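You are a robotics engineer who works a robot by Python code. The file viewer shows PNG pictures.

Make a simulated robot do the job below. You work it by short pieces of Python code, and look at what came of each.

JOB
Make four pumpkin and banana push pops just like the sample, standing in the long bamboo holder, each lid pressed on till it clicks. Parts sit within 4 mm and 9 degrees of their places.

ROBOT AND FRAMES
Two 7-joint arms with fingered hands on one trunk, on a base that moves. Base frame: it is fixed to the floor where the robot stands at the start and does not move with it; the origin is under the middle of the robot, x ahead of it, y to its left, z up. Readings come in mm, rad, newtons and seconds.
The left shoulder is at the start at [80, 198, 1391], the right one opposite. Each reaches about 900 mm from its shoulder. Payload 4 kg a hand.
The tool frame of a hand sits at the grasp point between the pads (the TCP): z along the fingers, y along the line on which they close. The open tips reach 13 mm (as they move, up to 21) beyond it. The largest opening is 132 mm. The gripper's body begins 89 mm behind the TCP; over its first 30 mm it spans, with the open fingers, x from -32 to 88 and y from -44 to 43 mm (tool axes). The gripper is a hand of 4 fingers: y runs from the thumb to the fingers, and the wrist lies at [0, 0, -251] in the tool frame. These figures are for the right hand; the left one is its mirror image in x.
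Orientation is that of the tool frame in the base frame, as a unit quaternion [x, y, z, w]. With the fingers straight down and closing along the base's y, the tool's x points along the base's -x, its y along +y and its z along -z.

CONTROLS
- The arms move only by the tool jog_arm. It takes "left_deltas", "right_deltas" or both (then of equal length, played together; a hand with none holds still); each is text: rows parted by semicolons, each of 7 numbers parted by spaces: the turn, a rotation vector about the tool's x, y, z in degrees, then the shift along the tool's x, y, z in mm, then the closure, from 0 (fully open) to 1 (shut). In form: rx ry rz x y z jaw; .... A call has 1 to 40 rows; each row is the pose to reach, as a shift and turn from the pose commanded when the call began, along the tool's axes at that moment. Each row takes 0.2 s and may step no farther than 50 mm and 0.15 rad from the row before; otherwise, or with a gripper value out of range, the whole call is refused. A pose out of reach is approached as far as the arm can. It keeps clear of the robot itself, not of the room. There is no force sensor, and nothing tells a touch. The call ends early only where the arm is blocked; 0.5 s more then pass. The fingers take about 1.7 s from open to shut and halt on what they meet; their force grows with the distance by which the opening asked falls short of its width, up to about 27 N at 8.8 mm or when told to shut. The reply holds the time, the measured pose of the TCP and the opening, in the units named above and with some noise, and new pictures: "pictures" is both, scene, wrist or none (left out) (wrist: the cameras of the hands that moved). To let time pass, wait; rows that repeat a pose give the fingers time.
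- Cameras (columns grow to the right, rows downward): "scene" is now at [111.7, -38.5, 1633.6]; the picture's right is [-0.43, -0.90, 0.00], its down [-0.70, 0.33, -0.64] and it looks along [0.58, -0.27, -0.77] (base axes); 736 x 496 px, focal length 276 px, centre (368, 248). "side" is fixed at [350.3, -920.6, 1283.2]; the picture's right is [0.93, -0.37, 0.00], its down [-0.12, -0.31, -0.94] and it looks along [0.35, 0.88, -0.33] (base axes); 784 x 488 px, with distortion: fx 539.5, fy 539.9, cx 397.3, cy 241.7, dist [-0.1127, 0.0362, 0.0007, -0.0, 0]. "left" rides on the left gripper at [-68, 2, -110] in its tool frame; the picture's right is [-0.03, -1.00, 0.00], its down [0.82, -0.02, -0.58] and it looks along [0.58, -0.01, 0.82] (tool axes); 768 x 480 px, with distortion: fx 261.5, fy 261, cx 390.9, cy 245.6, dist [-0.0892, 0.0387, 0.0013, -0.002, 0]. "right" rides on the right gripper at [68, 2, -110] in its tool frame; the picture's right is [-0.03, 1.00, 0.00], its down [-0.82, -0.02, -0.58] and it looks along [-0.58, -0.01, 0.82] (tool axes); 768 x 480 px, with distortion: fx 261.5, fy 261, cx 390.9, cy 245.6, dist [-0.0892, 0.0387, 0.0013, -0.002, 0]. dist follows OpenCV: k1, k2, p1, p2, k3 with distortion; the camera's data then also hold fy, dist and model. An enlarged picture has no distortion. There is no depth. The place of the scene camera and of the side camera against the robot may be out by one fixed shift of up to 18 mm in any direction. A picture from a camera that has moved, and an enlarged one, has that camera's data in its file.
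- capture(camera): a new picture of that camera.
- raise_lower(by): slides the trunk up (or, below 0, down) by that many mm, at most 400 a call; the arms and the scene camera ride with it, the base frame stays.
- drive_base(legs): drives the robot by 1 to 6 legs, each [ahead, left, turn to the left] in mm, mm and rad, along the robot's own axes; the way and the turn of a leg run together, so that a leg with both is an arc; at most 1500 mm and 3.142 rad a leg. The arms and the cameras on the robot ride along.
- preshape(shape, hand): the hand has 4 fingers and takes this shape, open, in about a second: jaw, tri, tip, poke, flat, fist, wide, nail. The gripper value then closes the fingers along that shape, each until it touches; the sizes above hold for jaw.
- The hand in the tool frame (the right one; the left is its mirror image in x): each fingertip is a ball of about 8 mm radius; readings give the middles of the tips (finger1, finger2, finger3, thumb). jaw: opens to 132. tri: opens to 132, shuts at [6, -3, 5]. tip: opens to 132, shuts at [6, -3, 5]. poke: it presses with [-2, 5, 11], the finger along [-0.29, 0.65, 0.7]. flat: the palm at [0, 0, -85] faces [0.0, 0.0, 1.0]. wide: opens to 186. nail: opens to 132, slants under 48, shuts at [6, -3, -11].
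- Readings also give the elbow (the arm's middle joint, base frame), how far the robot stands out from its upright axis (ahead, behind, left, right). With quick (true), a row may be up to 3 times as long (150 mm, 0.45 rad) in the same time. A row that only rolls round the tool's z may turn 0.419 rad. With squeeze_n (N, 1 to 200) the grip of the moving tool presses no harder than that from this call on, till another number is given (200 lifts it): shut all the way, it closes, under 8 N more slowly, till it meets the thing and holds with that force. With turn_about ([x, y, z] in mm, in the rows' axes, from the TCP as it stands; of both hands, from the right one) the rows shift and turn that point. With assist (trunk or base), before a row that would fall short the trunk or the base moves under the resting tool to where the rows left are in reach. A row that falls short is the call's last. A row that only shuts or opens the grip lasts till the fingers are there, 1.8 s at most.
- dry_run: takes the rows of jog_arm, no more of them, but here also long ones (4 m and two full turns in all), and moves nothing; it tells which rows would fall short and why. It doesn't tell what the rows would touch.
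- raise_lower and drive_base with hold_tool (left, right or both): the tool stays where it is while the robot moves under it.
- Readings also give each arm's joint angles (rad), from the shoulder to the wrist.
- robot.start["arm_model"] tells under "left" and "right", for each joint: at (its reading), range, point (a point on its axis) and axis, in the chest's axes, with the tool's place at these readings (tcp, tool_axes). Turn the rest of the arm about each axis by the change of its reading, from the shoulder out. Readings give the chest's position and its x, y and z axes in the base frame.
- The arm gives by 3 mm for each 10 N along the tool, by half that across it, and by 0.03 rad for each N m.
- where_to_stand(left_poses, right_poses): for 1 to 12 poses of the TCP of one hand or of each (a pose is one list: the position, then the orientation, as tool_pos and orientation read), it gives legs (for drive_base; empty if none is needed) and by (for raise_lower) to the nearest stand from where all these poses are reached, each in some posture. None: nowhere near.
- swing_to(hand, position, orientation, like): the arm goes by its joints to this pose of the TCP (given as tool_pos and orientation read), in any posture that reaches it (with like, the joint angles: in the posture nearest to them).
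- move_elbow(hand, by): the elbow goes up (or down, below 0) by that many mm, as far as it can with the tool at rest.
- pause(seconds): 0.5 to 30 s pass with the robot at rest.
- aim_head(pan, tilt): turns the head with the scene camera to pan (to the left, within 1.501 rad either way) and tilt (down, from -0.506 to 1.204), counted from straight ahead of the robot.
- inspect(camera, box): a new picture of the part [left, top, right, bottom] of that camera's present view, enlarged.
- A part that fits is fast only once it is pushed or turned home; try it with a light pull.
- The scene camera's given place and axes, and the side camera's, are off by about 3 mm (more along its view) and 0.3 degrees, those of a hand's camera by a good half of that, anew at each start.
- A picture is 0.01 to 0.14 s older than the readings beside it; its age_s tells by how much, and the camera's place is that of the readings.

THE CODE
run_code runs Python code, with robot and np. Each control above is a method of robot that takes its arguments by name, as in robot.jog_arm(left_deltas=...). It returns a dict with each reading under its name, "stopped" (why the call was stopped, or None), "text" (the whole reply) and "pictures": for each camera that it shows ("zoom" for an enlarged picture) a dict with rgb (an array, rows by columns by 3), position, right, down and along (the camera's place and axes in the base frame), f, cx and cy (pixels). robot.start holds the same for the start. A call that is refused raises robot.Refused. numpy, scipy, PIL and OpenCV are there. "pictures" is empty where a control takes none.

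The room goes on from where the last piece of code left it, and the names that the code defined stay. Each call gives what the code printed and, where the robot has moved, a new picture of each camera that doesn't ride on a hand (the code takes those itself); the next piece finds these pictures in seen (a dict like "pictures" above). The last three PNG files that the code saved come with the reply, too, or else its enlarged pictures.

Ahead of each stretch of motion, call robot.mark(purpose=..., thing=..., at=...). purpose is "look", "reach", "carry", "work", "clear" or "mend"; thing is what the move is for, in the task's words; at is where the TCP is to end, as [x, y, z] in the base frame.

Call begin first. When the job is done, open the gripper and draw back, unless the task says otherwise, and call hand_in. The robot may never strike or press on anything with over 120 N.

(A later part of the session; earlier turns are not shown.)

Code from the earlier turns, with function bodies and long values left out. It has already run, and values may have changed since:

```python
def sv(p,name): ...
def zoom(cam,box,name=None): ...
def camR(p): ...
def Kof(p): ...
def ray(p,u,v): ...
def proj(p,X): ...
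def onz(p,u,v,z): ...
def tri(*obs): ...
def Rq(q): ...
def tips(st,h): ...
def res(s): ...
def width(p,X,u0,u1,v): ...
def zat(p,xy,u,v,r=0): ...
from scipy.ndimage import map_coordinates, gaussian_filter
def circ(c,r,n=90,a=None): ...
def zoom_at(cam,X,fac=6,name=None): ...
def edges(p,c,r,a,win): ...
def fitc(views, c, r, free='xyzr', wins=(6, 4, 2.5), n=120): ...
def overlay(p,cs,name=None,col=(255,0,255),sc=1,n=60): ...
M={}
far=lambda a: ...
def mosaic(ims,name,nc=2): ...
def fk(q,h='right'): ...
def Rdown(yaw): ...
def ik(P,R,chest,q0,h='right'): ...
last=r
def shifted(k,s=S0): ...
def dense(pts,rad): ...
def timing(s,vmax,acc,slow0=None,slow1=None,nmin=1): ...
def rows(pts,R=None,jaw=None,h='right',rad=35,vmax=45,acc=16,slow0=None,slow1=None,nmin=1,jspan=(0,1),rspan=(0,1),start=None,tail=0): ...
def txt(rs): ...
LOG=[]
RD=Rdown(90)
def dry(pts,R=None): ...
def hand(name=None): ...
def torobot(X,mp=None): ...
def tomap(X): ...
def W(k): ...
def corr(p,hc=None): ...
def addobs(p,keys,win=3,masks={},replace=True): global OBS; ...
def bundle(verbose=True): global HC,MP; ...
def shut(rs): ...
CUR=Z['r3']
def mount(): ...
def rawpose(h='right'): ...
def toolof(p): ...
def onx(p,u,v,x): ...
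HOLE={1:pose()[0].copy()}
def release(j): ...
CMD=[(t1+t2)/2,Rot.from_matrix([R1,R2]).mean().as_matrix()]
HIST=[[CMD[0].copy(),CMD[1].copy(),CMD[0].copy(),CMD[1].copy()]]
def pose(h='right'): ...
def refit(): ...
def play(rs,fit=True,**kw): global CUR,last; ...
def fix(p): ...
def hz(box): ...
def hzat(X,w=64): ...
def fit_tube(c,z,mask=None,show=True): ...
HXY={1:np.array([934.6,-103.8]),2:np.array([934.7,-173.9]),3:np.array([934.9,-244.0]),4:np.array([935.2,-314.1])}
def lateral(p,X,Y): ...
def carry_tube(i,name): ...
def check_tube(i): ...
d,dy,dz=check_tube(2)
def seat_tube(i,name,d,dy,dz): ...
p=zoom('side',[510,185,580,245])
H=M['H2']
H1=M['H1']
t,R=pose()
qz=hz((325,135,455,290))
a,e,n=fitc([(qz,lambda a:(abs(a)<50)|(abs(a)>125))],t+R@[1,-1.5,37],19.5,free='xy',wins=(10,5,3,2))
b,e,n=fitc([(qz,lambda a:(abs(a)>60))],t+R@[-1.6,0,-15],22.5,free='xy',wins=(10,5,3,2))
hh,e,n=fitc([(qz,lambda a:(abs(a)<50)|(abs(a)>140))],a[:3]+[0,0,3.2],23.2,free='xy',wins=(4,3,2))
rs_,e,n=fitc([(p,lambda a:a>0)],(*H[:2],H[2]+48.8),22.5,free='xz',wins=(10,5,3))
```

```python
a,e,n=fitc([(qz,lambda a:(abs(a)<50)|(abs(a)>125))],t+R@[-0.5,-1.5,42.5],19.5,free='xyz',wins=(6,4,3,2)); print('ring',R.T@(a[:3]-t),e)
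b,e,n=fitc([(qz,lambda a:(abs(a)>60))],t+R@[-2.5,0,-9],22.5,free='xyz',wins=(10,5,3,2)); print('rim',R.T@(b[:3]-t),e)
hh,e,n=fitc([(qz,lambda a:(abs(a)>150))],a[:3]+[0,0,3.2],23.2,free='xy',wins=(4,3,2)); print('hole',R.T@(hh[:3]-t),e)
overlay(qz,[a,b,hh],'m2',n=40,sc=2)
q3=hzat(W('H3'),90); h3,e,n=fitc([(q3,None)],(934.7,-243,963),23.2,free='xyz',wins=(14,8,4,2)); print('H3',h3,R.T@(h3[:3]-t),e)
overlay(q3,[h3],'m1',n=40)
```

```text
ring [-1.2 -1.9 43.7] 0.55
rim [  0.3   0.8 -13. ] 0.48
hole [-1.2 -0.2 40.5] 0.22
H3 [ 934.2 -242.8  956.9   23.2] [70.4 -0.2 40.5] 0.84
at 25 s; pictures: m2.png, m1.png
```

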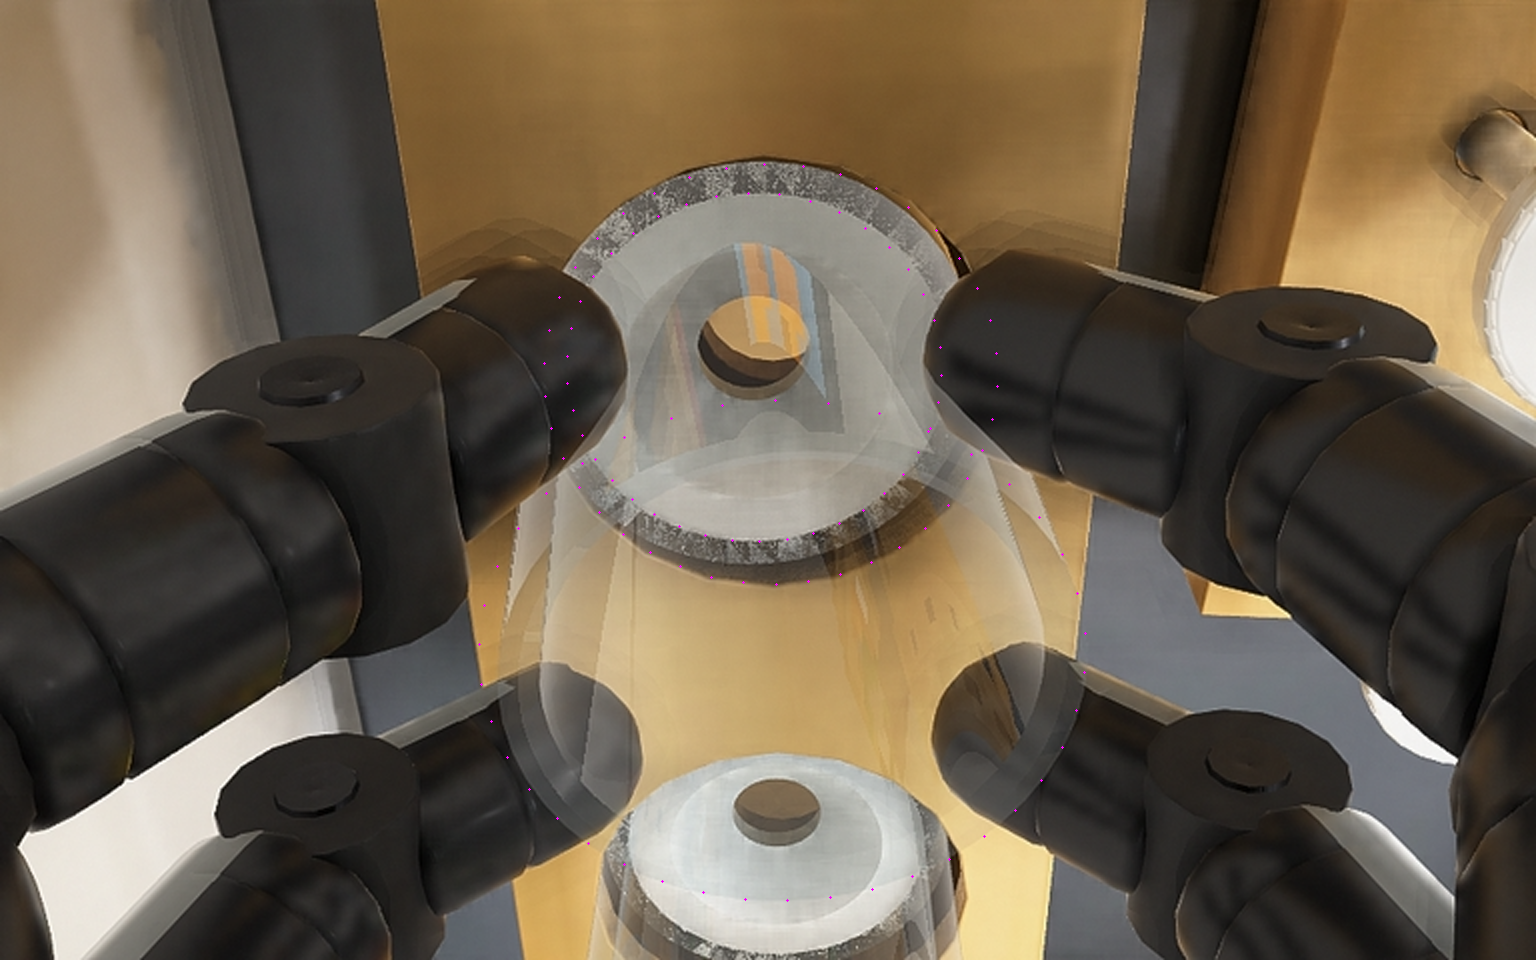

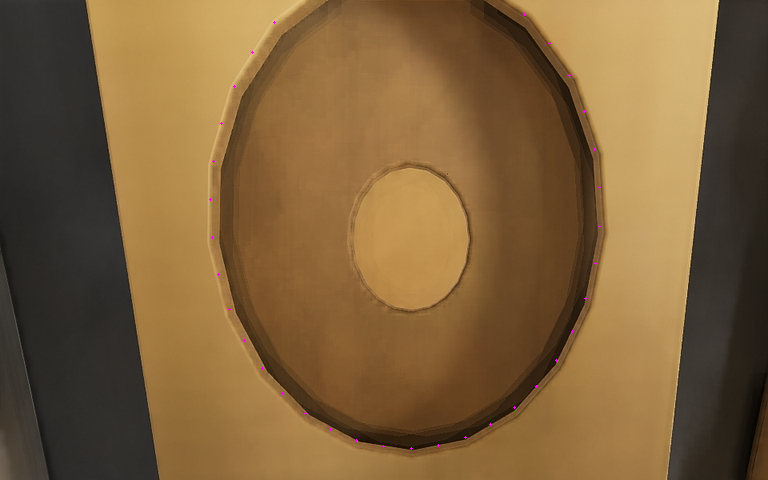

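```python
HIST.pop(); HIST.append([CMD[0].copy(),CMD[1].copy(),CMD[0].copy(),CMD[1].copy()])
t,R=pose()
robot.mark(purpose='mend',thing='the second tube, caught on the rim of its hole',at=(t+[0,0,10.5]).tolist())
play(rows([t+[0,0,10.5]],vmax=5,acc=4))
t,R=pose(); qz=hz((325,135,455,290))
a,e,n=fitc([(qz,lambda a:(abs(a)<50)|(abs(a)>125))],t+R@[-1.5,-0.5,42.2],19.5,free='xy',wins=(8,4,3,2)); print('ring',R.T@(a[:3]-t),e)
p=zoom('side',[510,185,580,245])
ts,e,n=fitc([(p,None)],np.r_[H[:2],H[2]+1],22.5,free='xz',wins=(9,5,2)); print(ts-H,lateral(p,ts,H))
overlay(qz,[a],'m2',n=40,sc=2); overlay(p,[ts,H],'m1',n=30,sc=2)
```

```text
t 26.6 n 3 cmd [ 934.1 -172.7 1007.7] cam- [-0.2 -1.5  0.5] raw- [-0.9 -0.2  0.8] tilt [0.04, -0.11, 0.15] open 27.3 q6 2.279 
ring [-1.3 -1.3 42.2] 0.37
[ 0.8  0.   0.5 -0.7] (array([ 0.8, -0.6]), 0.6237445268441179)
at 27 s; pictures: scene, side, m2.png, m1.png
```

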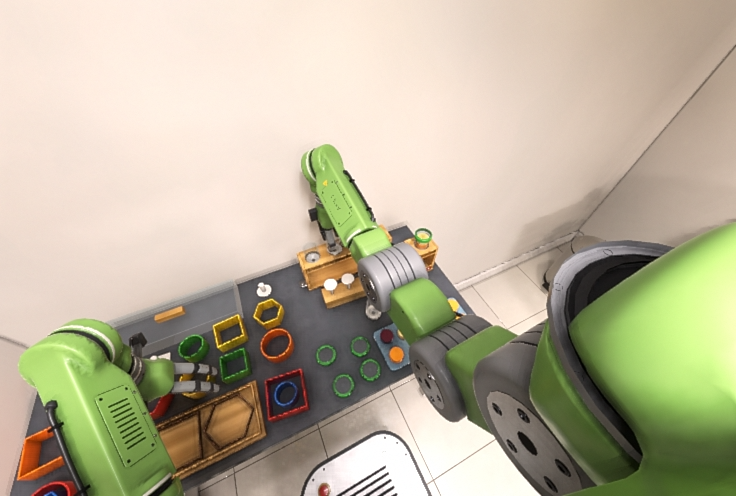

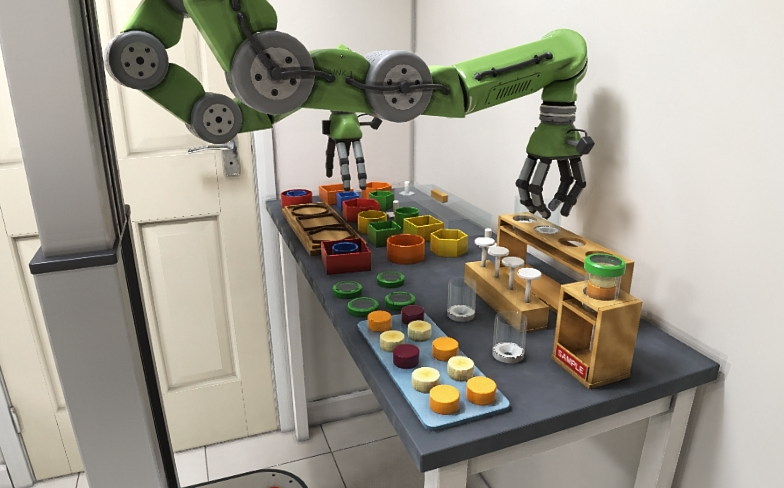

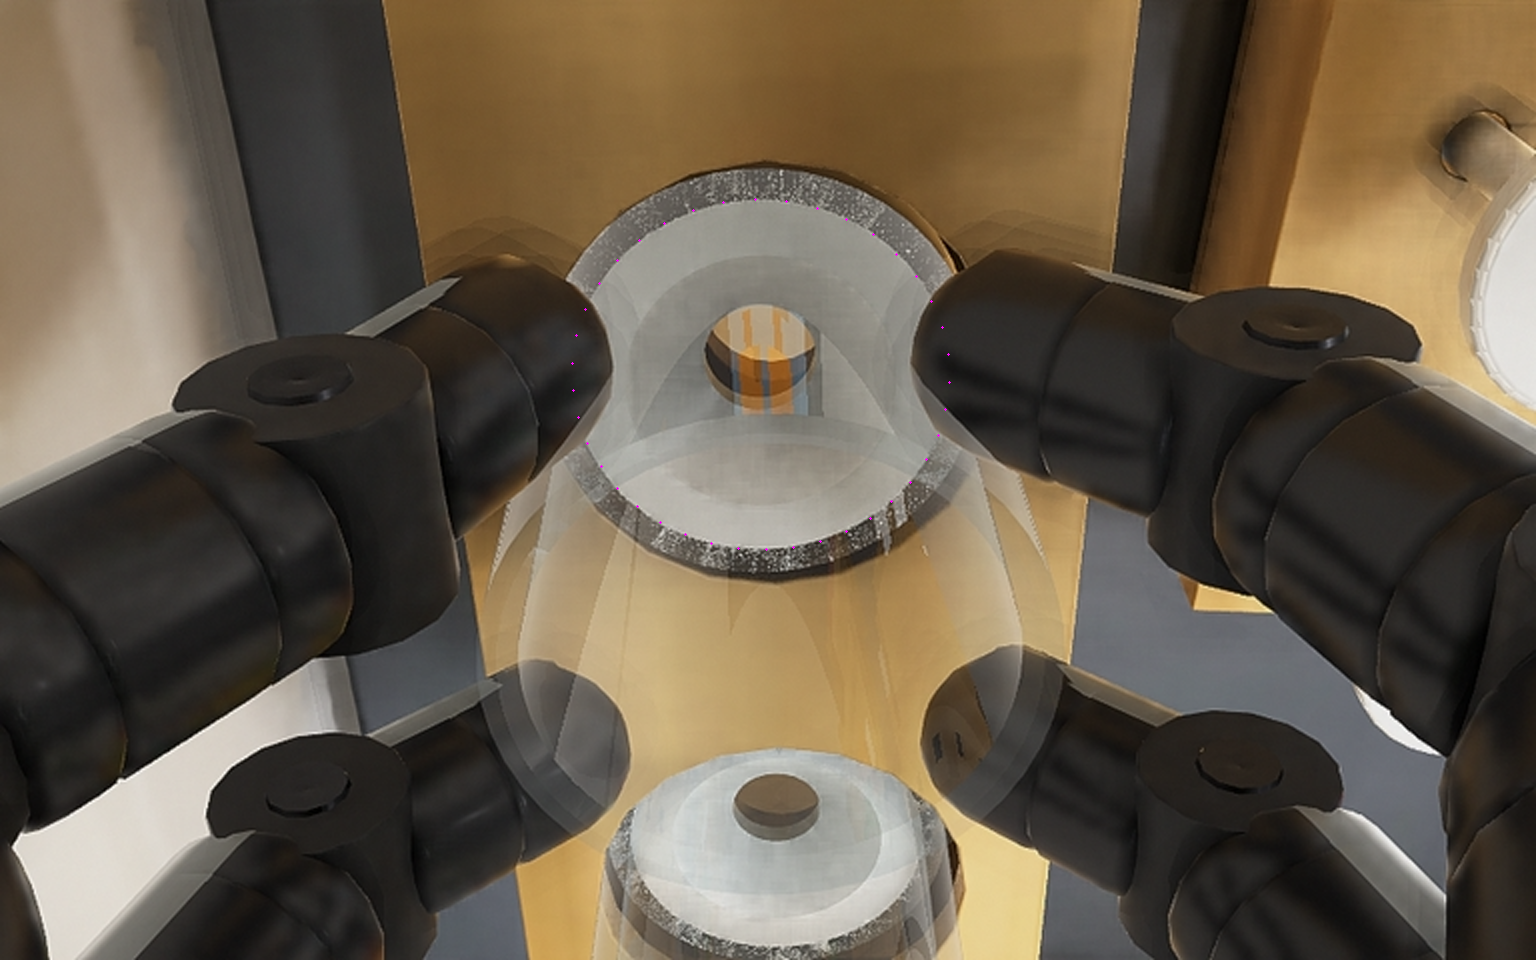

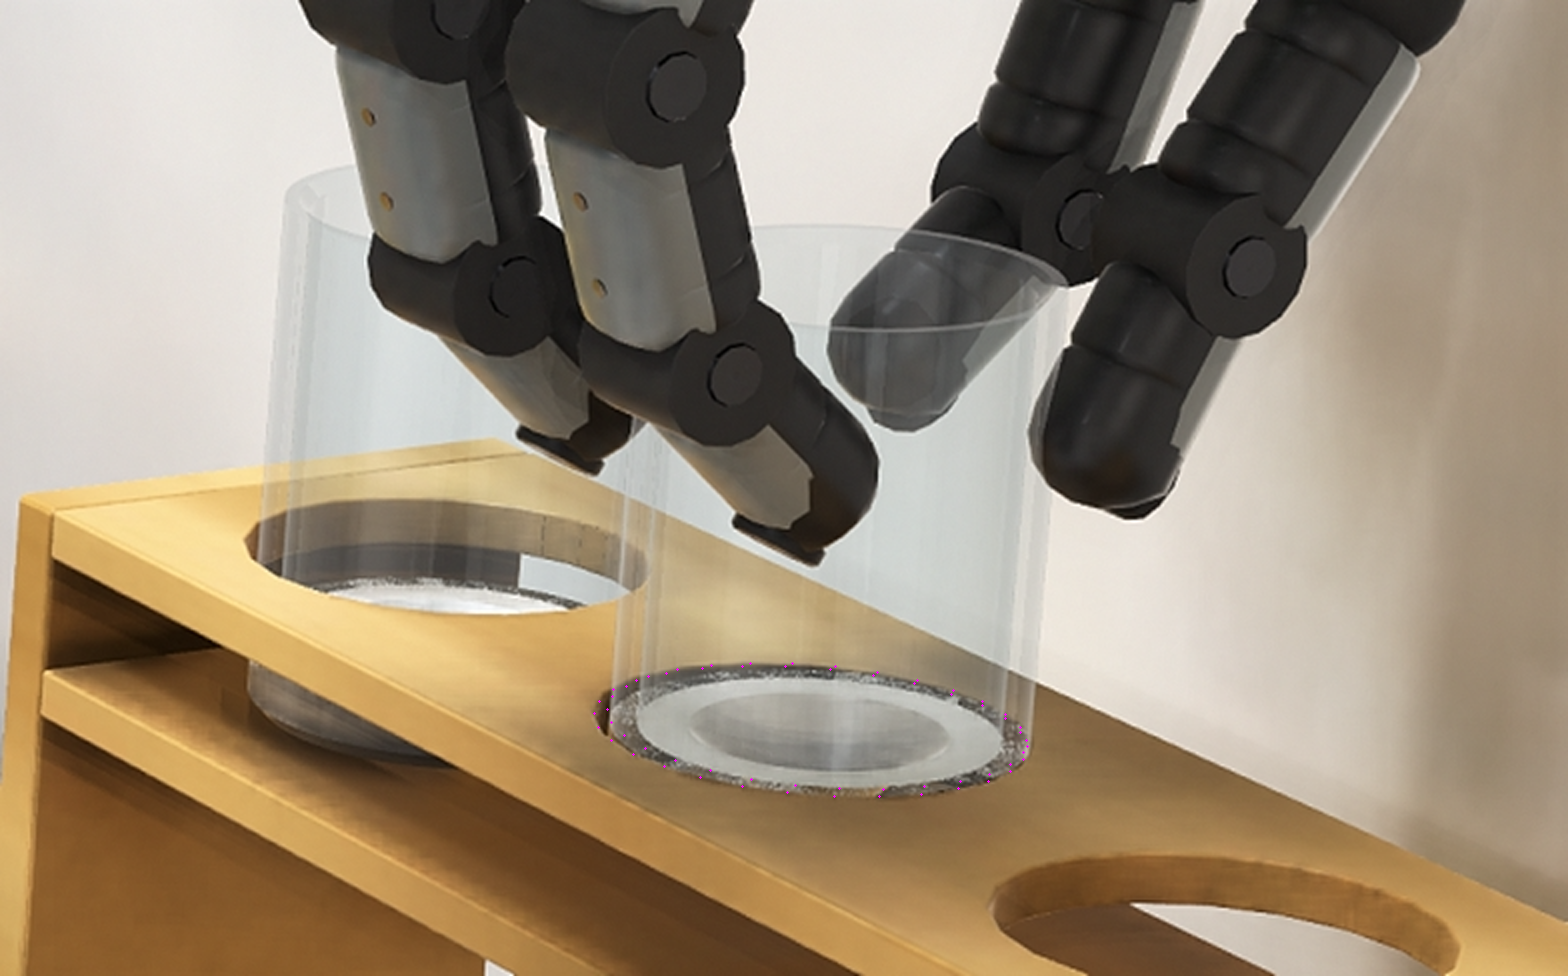

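```python
hh,e,n=fitc([(qz,lambda a:((a>10)&(a<55))|((a<-10)&(a>-55))|(abs(a)>140))],a[:3]+[-0.8,0,-0.5],23.3,free='xy',wins=(3,2)); print('hole-ring',hh[:2]-a[:2],e)
t,R=pose(); c=t+[-0.9,0,0]
robot.mark(purpose='mend',thing='the second tube into its hole',at=(c+[0,0,-9.8]).tolist())
play(rows([c,c+[0,0,-9.8]],rad=0.5,vmax=3,acc=2,slow0=(1,0.8)))
p=zoom('side',[510,185,580,245])
overlay(p,[(*H[:2],H[2]+42.3,22.5),(*H[:2],H[2]-10,22.5)],'m1',n=30)
```

```text
hole-ring [-0.8  0.7] 0.4
t 28.1 n 5 cmd [ 933.1 -172.8  998. ] cam- [-0.8  0.1 -0.2] raw- [-0.3 -0.9  0.8] tilt [0.09, -0.07, 0.18] open 27.4 q6 2.255
at 28 s; pictures: scene, side, m1.png
```

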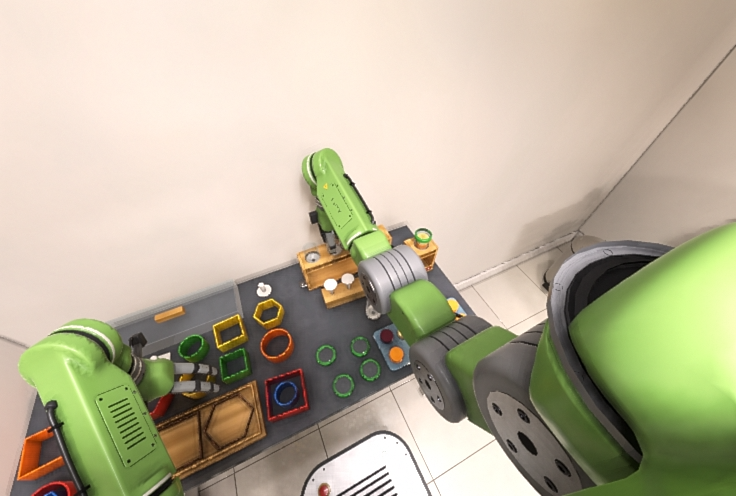

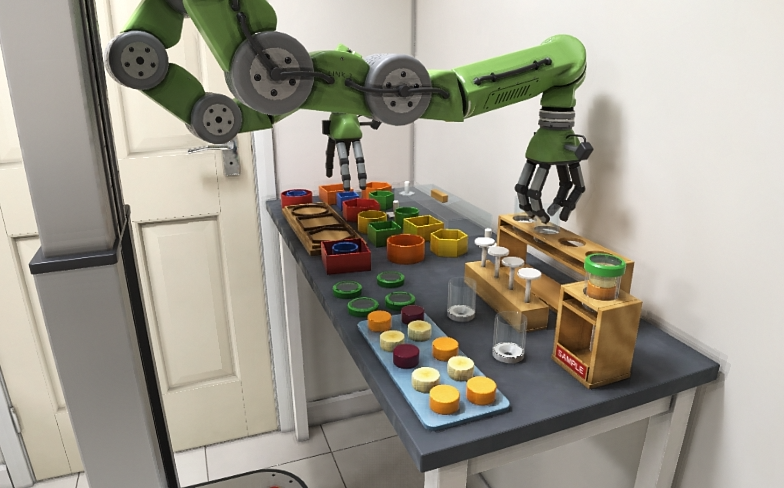

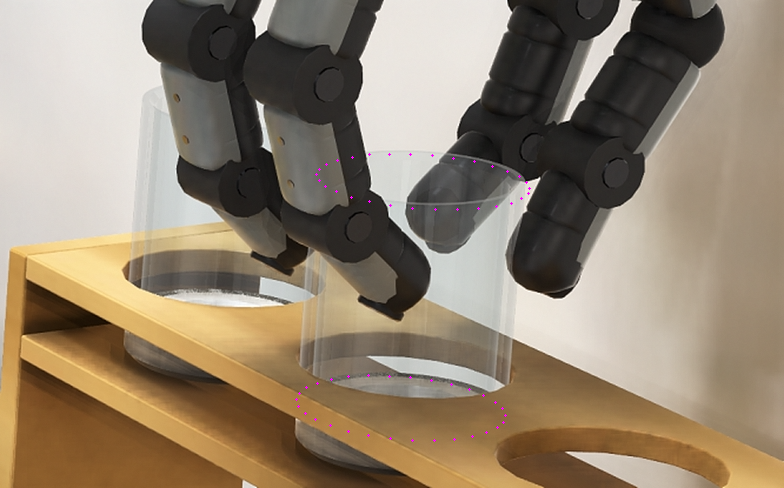

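```python
def next_tube(prev,k,name,R=None):
    t=pose()[0]; g=W(k)[:3]
    robot.mark(purpose='clear',thing=prev,at=[float(t[0]),float(t[1]),1030])
    release(0.63)
    robot.mark(purpose='reach',thing=name,at=[float(g[0]),float(g[1]),902])
    t=pose()[0]
    play(rows([[t[0],t[1],1050],[g[0],g[1]-1,1030],[g[0],g[1]-1,940]],R=RD if R is None else R,rad=[28,60],slow0=(12,12),rspan=(0.2,0.8)))
    a,b,qz=fit_tube(g,860.2); return a,b,qz
HOLE[2]=pose()[0]
a,b,qz=next_tube('the second tube','T3','the third tube')
mosaic([overlay(qz,[a,b],n=30),zoom('side',[480,180,640,300])['rgb']],'m1')
```

```text
t 29.4 n 1 cmd [ 933.  -172.9  998. ] cam- [-0.1 -1.3 -0.3] raw- [-0.4  0.2  0.6] tilt [0.07, -0.06, 0.12] open 50.1 q6 2.253 
t 31.9 n 10 cmd [ 744.8 -215.2  939.8] cam- [ 0.8  0.5 -0.7] raw- [ 0.9  0.3 -0.9] tilt [0.06, -0.05, 0.2] open 50.1 q6 2.34 
ring [ 744.6 -214.9  860.2   19.5] 0.57 hole [ 743.9 -214.   853.2    6. ] 0.98 in tool [-0.3  0.3 79.6]
at 32 s; pictures: scene, side, m1.png
```

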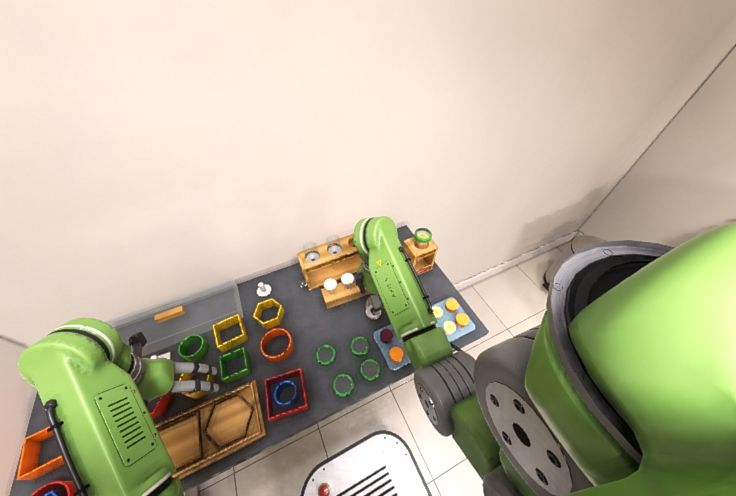

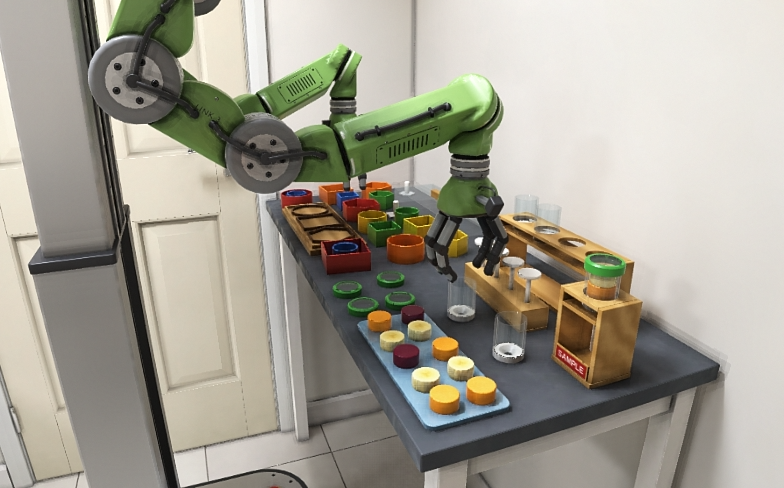

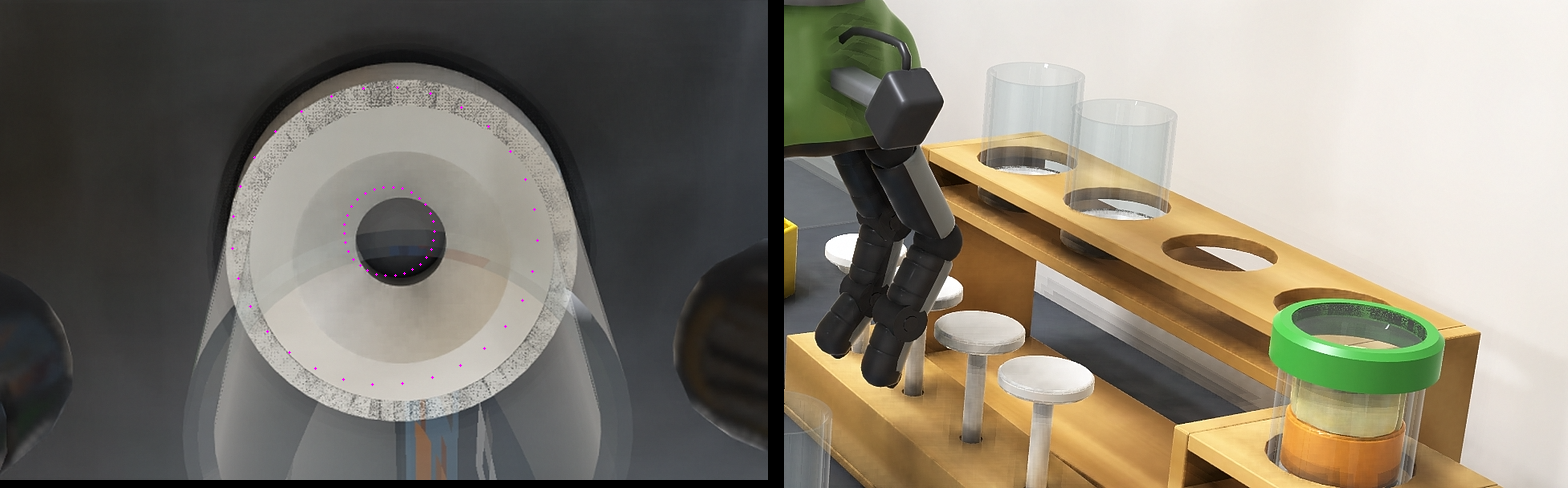

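```python
def grad(p,s=1.2):
    k='_d%g'%s
    if k not in p:
        g=gaussian_filter(p['rgb'].astype(float),(s,s,0)); p[k]=(np.gradient(g,axis=1),np.gradient(g,axis=0))
    return p[k]
def score(p,c,tpl,s=1.2,clip=6):
    gx,gy=grad(p,s); tot=0; H_,W_=gx.shape[:2]
    for dz,r,m in tpl:
        a=np.linspace(0,2*np.pi,90,endpoint=False); o=p['position']
        if m is not None: a=a[m(np.degrees((a-np.arctan2(o[1]-c[1],o[0]-c[0])+np.pi)%(2*np.pi)-np.pi))]
        cc=(c[0],c[1],c[2]+dz); P=proj(p,circ(cc,r,a=a)); T=proj(p,circ(cc,r,a=a+.01))-P; T/=np.linalg.norm(T,axis=1)[:,None]
        u=np.clip(np.round(P[:,0]).astype(int),0,W_-1); v=np.clip(np.round(P[:,1]).astype(int),0,H_-1)
        n=np.linalg.norm(gx[v,u]*T[:,1:2]-gy[v,u]*T[:,:1],axis=1)-np.linalg.norm(gx[v,u]*T[:,:1]+gy[v,u]*T[:,1:2],axis=1)
        tot+=np.clip(n,0,clip).sum()
    return tot
def search(p,c,tpl,span=5,ax=(0,1),step=0.4):
    c=np.array(c[:3],float)
    for sp,st_,s in((span,step,2.0),(step*1.5,0.1,1.2)):
        g=np.arange(-sp,sp+1e-6,st_); best=(-1,None)
        for i in g:
            for j in g:
                x=c.copy(); x[ax[0]]+=i; x[ax[1]]+=j; v=score(p,x,tpl,s)
                if v>best[0]: best=(v,x)
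        c=best[1]
    return c,round(best[0])
TUBE=[(0,19.5,None),(0,22.5,None),(-7,6,None)]
def fit_tube(c,z,mask=None):
    qz=hzat([c[0],c[1],z]); a,sc=search(qz,(c[0],c[1],z),TUBE); t,R=pose(); print('ring',a,sc,'in tool',R.T@(a-t))
    return np.r_[a,19.5],np.r_[a-[0,0,7],6],qz
a,b,qz=fit_tube(W('T3'),860.2); overlay(qz,[a,b],'m1',n=30)
```

```text
ring [ 742.4 -212.6  860.2] 1503 in tool [-2.6  2.4 79.6]
at 32 s; pictures: m1.png
```

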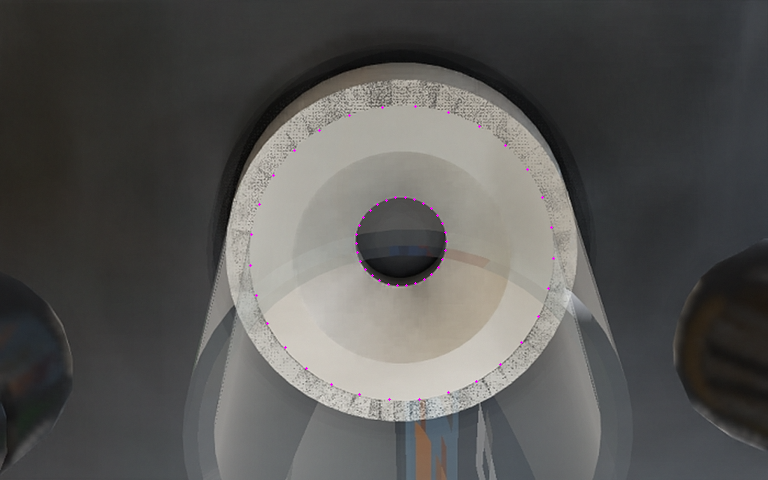

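```python
def grip_tube(a,name,R=None):
    g=np.array([a[0],a[1]-1.3,902.5])
    robot.mark(purpose='reach',thing=name,at=g.tolist())
    play(shut(rows([g],R=RD if R is None else R,jaw=0.66,vmax=18,acc=10))); print(last['right_fingertips'])
    assert 22<last['right_opening']<34
    return fit_tube(a,860.2)
def carry_tube(i,name):
    h=HXY[i]; p0=pose()[0]
    robot.mark(purpose='carry',thing=name+' into the long bamboo holder',at=[float(h[0]),float(h[1]),998])
    play(rows([[p0[0],p0[1],1045],[h[0],h[1],1050],[h[0],h[1],1020.5]],R=RD,rad=[70,27],slow1=(8,8)))
def check_tube(i):
    t,R=pose(); H=M['H%d'%i]; ps=zoom_at('side',H[:3]+[0,0,25])
    ts,sc=search(ps,np.r_[H[:2],H[2]+14.5],[(0,22.5,None),(0,19.5,None)],4,ax=(0,2)); nn,lat=lateral(ps,ts,H)
    dz=ts[2]-H[2]; print('side: ring above top',round(dz,1),'lat',round(lat,2),sc)
    qz=hzat(t+R@[0,0,50],70); c=t+R@[-1.6,0,42.2]
    a,sc=search(qz,c,TUBE,3); print('ring in tool',R.T@(a[:3]-t),sc)
    hh,sc=search(qz,[a[0],a[1],a[2]-dz],[(0,23.3,lambda a:abs(a)<70)],2.4); d=hh[:2]-a[:2]; dy=(-lat-nn[0]*d[0])/nn[1]; print('hole-ring (hand)',d,sc,'side-based dy',round(dy,2))
    mosaic([overlay(qz,[(*a,19.5),(*hh,23.3)],n=36),overlay(ps,[(*ts,22.5),H],n=30)],'m1'); return d,dy,dz
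grip_tube(a,'the third tube')
HXY[3]=np.array([934.2,-243.1]); carry_tube(3,'the third tube'); d,dy,dz=check_tube(3)
```

```text
t 34.2 n 5 cmd [ 742.2 -213.6  902.5] cam- [ 0.   0.5 -0.1] raw- [-0.9  0.6 -0.1] tilt [0.06, 0.08, -0.33] open 24.0 q6 2.224 
[[17.2, 21.7, 4.2], [-18.4, 21.7, 4.9], [-18.6, -18.8, 5.2], [19.9, -17.9, 5.5]]
ring [ 740.9 -212.5  860.2] 1216 in tool [-1.2  1.4 42.3]
t 36.8 n 11 cmd [ 934.1 -243.  1020.7] cam- [-0.4  0.1  1.3] raw- [-1.   1.3  1.1] tilt [-0.05, 0.16, -0.32] open 23.9 q6 2.321 
side: ring above top 14.5 lat -0.45 1061
ring in tool [-0.9  0.8 42.2] 1253
hole-ring (hand) [-0.3  2.7] 204 side-based dy -1.04
at 37 s; pictures: scene, side, m1.png
```

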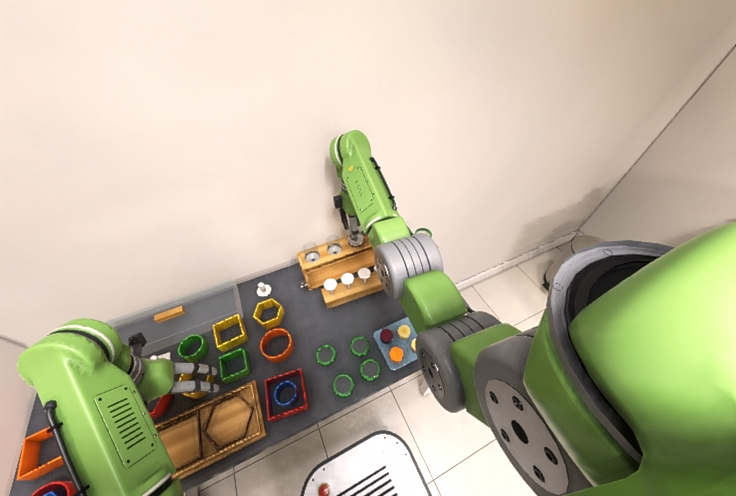

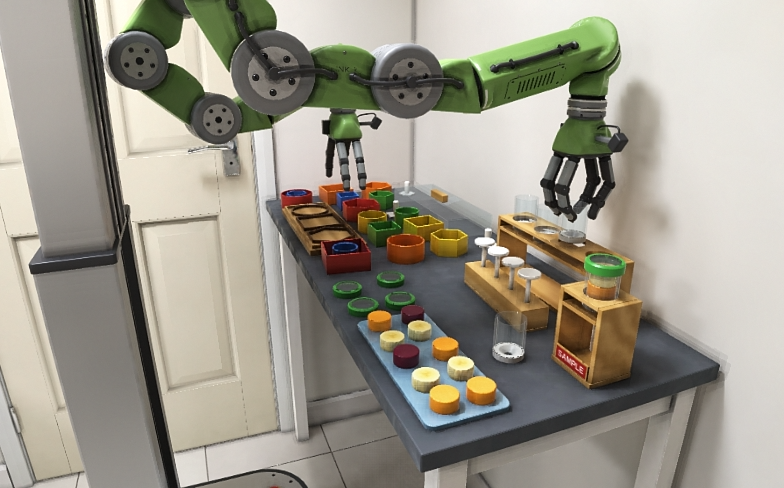

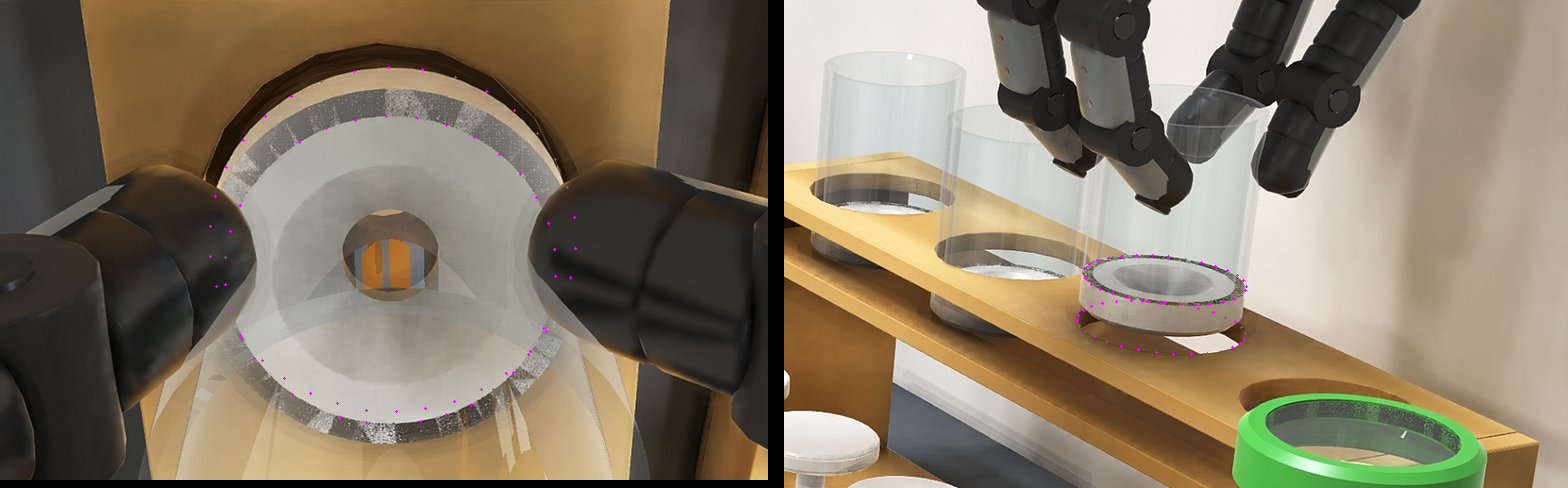

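```python
def woodimg(p):
    g=p['rgb'].astype(float); w=np.clip((g[...,0]-g[...,2]-35)*4,0,200)*(g[...,0]<1.0*g[...,2]*4+60)
    w=np.clip((g[...,0]-g[...,2]-30)*5,0,200)*((g[...,2]/np.maximum(g[...,0],1))<0.55)*(g[...,0]>70)
    q={k:v for k,v in p.items() if not k.startswith('_')}; q['rgb']=np.dstack([w]*3).astype(np.uint8); return q
def check_tube(i):
    t,R=pose(); H=M['H%d'%i]; ps=zoom_at('side',H[:3]+[0,0,25])
    ts,sc=search(ps,np.r_[H[:2],H[2]+14.5],[(0,22.5,None),(0,19.5,None)],4,ax=(0,2)); nn,lat=lateral(ps,ts,H)
    dz=ts[2]-H[2]; print('side: ring above top',round(dz,1),'lat',round(lat,2),sc)
    qz=hzat(t+R@[0,0,50],70); c=t+R@[-1.6,0,42.2]
    a,sc=search(qz,c,TUBE,3); print('ring in tool',R.T@(a[:3]-t),sc)
    wq=woodimg(qz); hh,sc=search(wq,[a[0],a[1],a[2]-dz],[(0,23.3,lambda a:abs(a)<70)],2.4)
    hh,e,n=fitc([(wq,lambda a:abs(a)<65)],hh,23.3,free='xy',wins=(3,2))
    d=hh[:2]-a[:2]; dy=(-lat-nn[0]*d[0])/nn[1]; print('hole-ring (hand)',d,sc,e,'side-based dy',round(dy,2))
    mosaic([overlay(qz,[(*a,19.5),hh],n=36),overlay(ps,[(*ts,22.5),H],n=30),wq['rgb']],'m1'); return d,dy,dz
d,dy,dz=check_tube(3)
```

```text
side: ring above top 14.5 lat -0.45 1061
ring in tool [-0.9  0.8 42.2] 1259
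hole-ring (hand) [0.7 0. ] 193 0.61 side-based dy 0.17
at 37 s; pictures: m1.png
```

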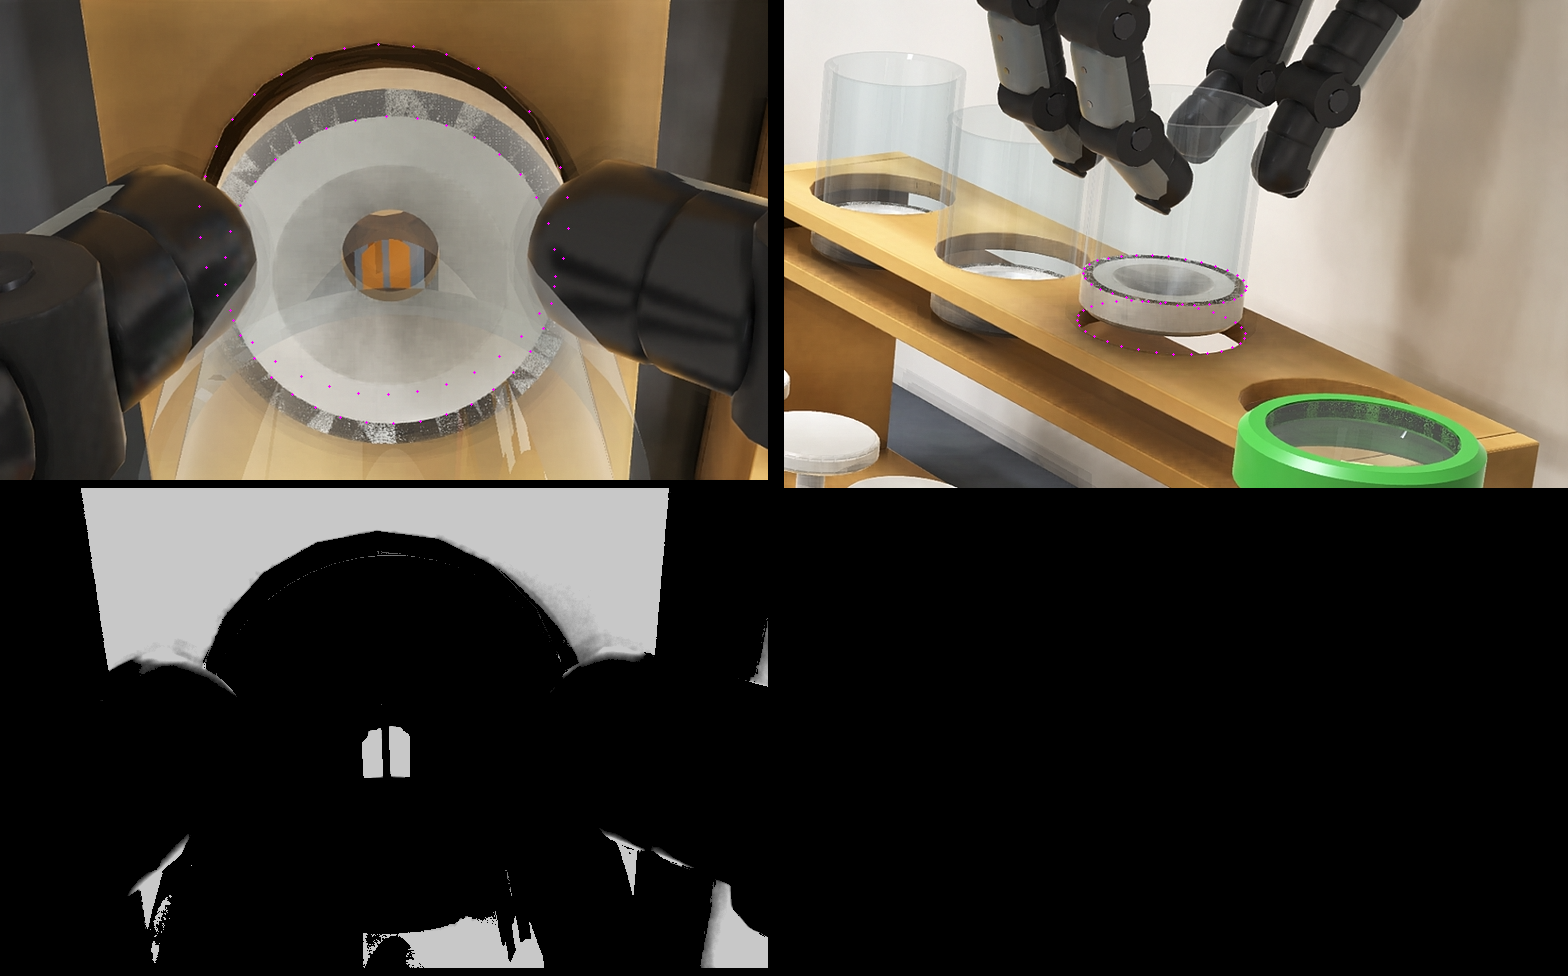

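```python
def enter_tube(i,name,d,dy,dz):
    t,R=pose(); c=t+[d[0]*0.8,(d[1]+dy)/2,0]; D=dz-1.0
    robot.mark(purpose='carry',thing=name+' into the long bamboo holder',at=[float(c[0]),float(c[1]),float(c[2]-D-10.5)])
    play(rows([c+[0,0,-1.5],c+[0,0,-D]],rad=2,vmax=5,acc=3,slow0=(3,2.5)))
    return gap(i)
def gap(i):
    t,R=pose(); H=M['H%d'%i]; ps=zoom_at('side',H[:3]+[0,0,25])
    ts,sc=search(ps,np.r_[H[:2],H[2]+1],[(0,22.5,None),(0,19.5,None)],2.4,ax=(0,2)); nn,lat=lateral(ps,ts,H); dz=ts[2]-H[2]
    qz=hzat(t+R@[0,0,42],64); a,sc=search(qz,t+R@[-1.6,0,42.2],TUBE,3)
    wq=woodimg(qz); hh,e,n=fitc([(wq,lambda a:abs(a)<65)],a-[0,0,dz],23.3,free='xy',wins=(8,4,2))
    print('ring above top',round(dz,1),'lat',round(lat,2),'ring in tool',R.T@(a-t),'hole-ring',hh[:2]-a[:2],e)
    mosaic([qz['rgb'],overlay(ps,[(*ts,22.5)],n=20)],'m1'); return hh[:2]-a[:2],lat,dz
d2,lat,dz2=enter_tube(3,'the third tube',d,dy,dz)
```

```text
t 38.7 n 4 cmd [ 934.6 -242.9 1007.4] cam- [0.4 0.1 1.5] raw- [-0.4  1.1  1.2] tilt [0.1, 0.04, -0.31] open 24.0 q6 2.279 
ring above top 0.6 lat 0.38 ring in tool [-1.   0.8 42.2] hole-ring [-0.2  0.8] 0.56
at 39 s; pictures: scene, side, m1.png
```

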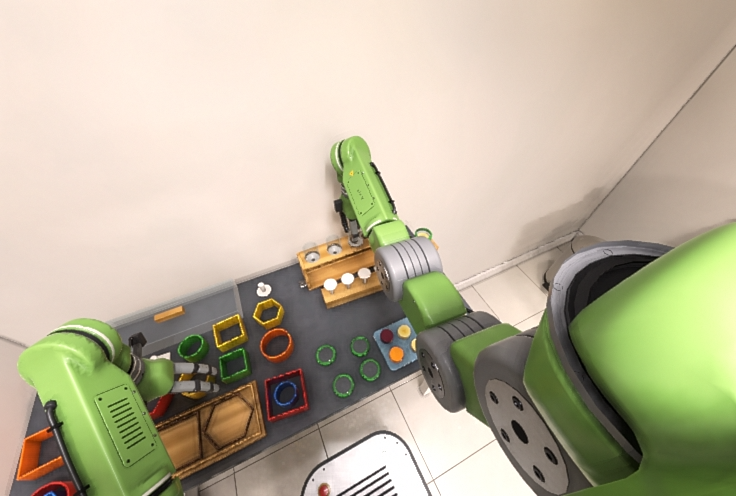

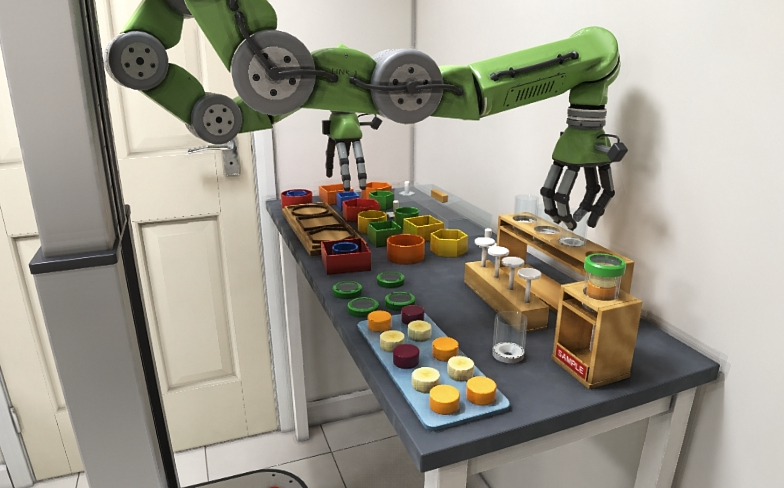

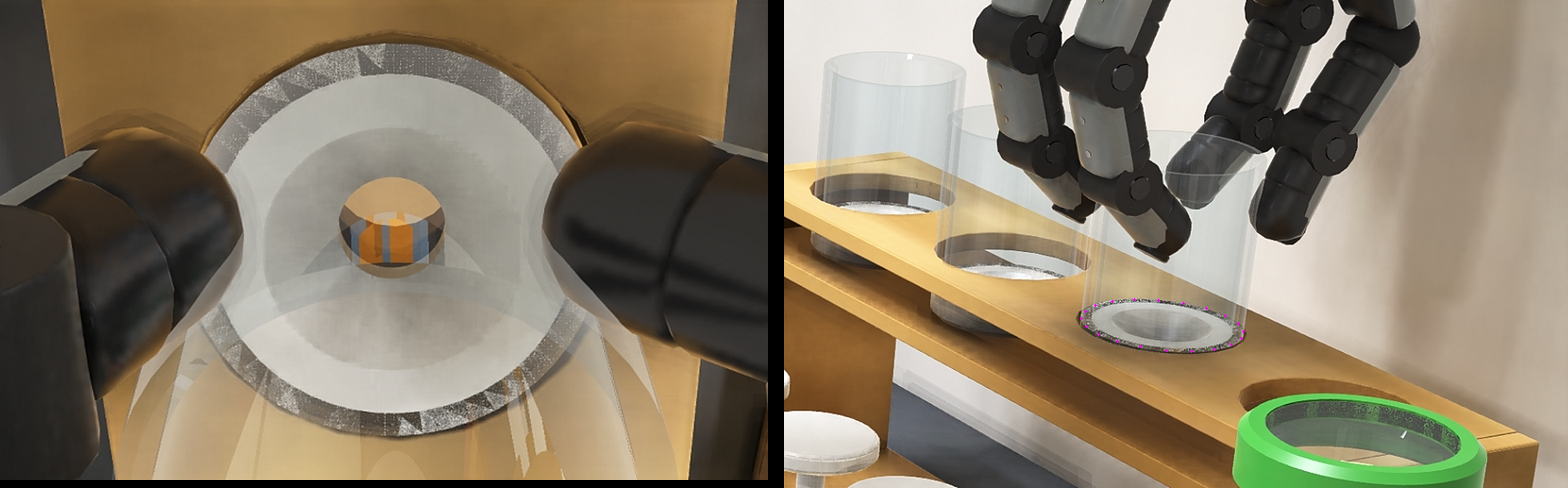

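```python
def finish_tube(i,dxy,dz):
    t,R=pose(); c=t+[dxy[0],dxy[1],0]
    play(rows([c+[0,0,-0.3],c+[0,0,-(dz+9.7)]],rad=0.3,vmax=3.5,acc=2,slow0=(0.8,1)))
    HOLE[i]=pose()[0]; H=M['H%d'%i]; p=zoom_at('side',H[:3]+[0,0,15],fac=8)
    overlay(p,[(*H[:2],H[2]+42.3,22.5),(*H[:2],H[2]-10,22.5)],'m1',n=30)
finish_tube(3,(-0.25,0.3),dz2)
```

```text
t 40.2 n 5 cmd [ 934.3 -242.7  997.2] cam- [-0.5 -0.7  0.4] raw- [-0.   0.1  0.5] tilt [0.04, -0.02, -0.29] open 24.3 q6 2.248
at 40 s; pictures: scene, side, m1.png
```

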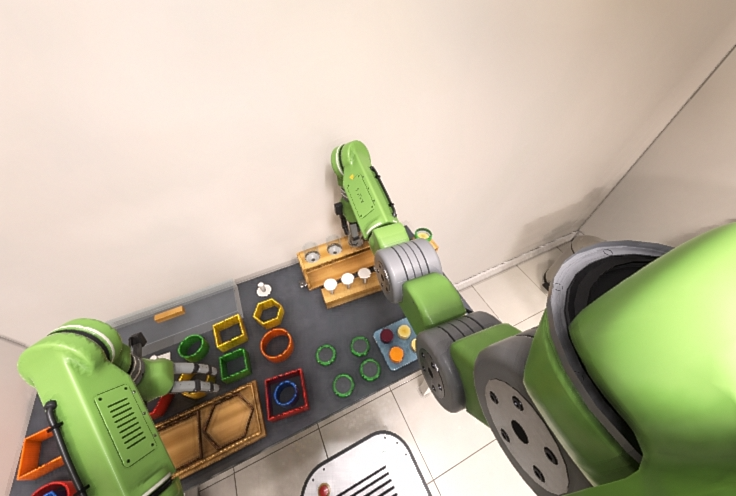

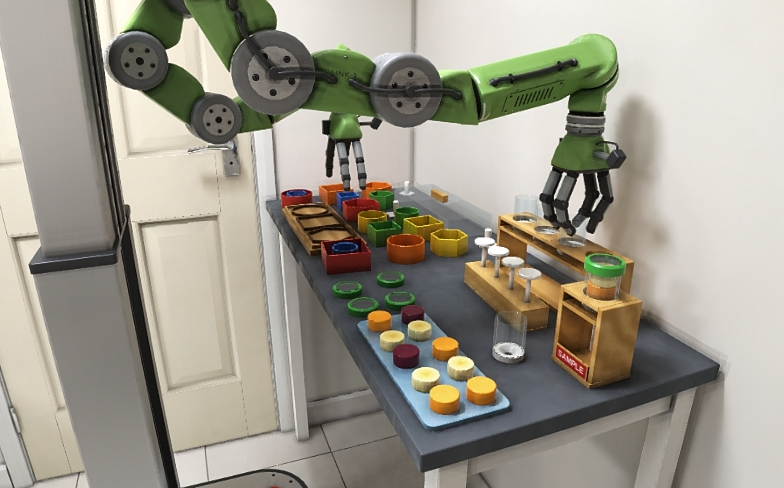

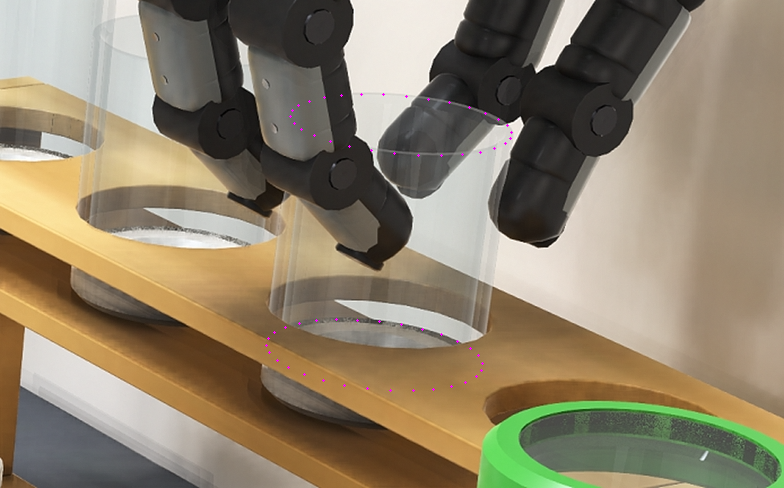

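```python
R4=Rdown(105)
a,b,qz=next_tube('the third tube','T4','the fourth tube',R=R4)
mosaic([overlay(qz,[a,b],n=30),CUR['rgb']],'m1')
```

```text
t 41.7 n 1 cmd [ 934.3 -242.8  997.2] cam- [ 0.4 -0.5 -0.1] raw- [-0.2 -0.7  0.2] tilt [0.03, 0.07, -0.29] open 48.6 q6 2.248 
t 44.5 n 11 cmd [ 748.7 -352.7  940.1] cam- [-1.2  0.6  0.7] raw- [-2.6  0.2  0.2] tilt [-0.13, 0.12, 15.17] open 48.6 q6 2.241 
ring [ 749.8 -349.9  860.2] 1487 in tool [-2.4 -1.9 79.9]
at 45 s; pictures: scene, side, m1.png
```

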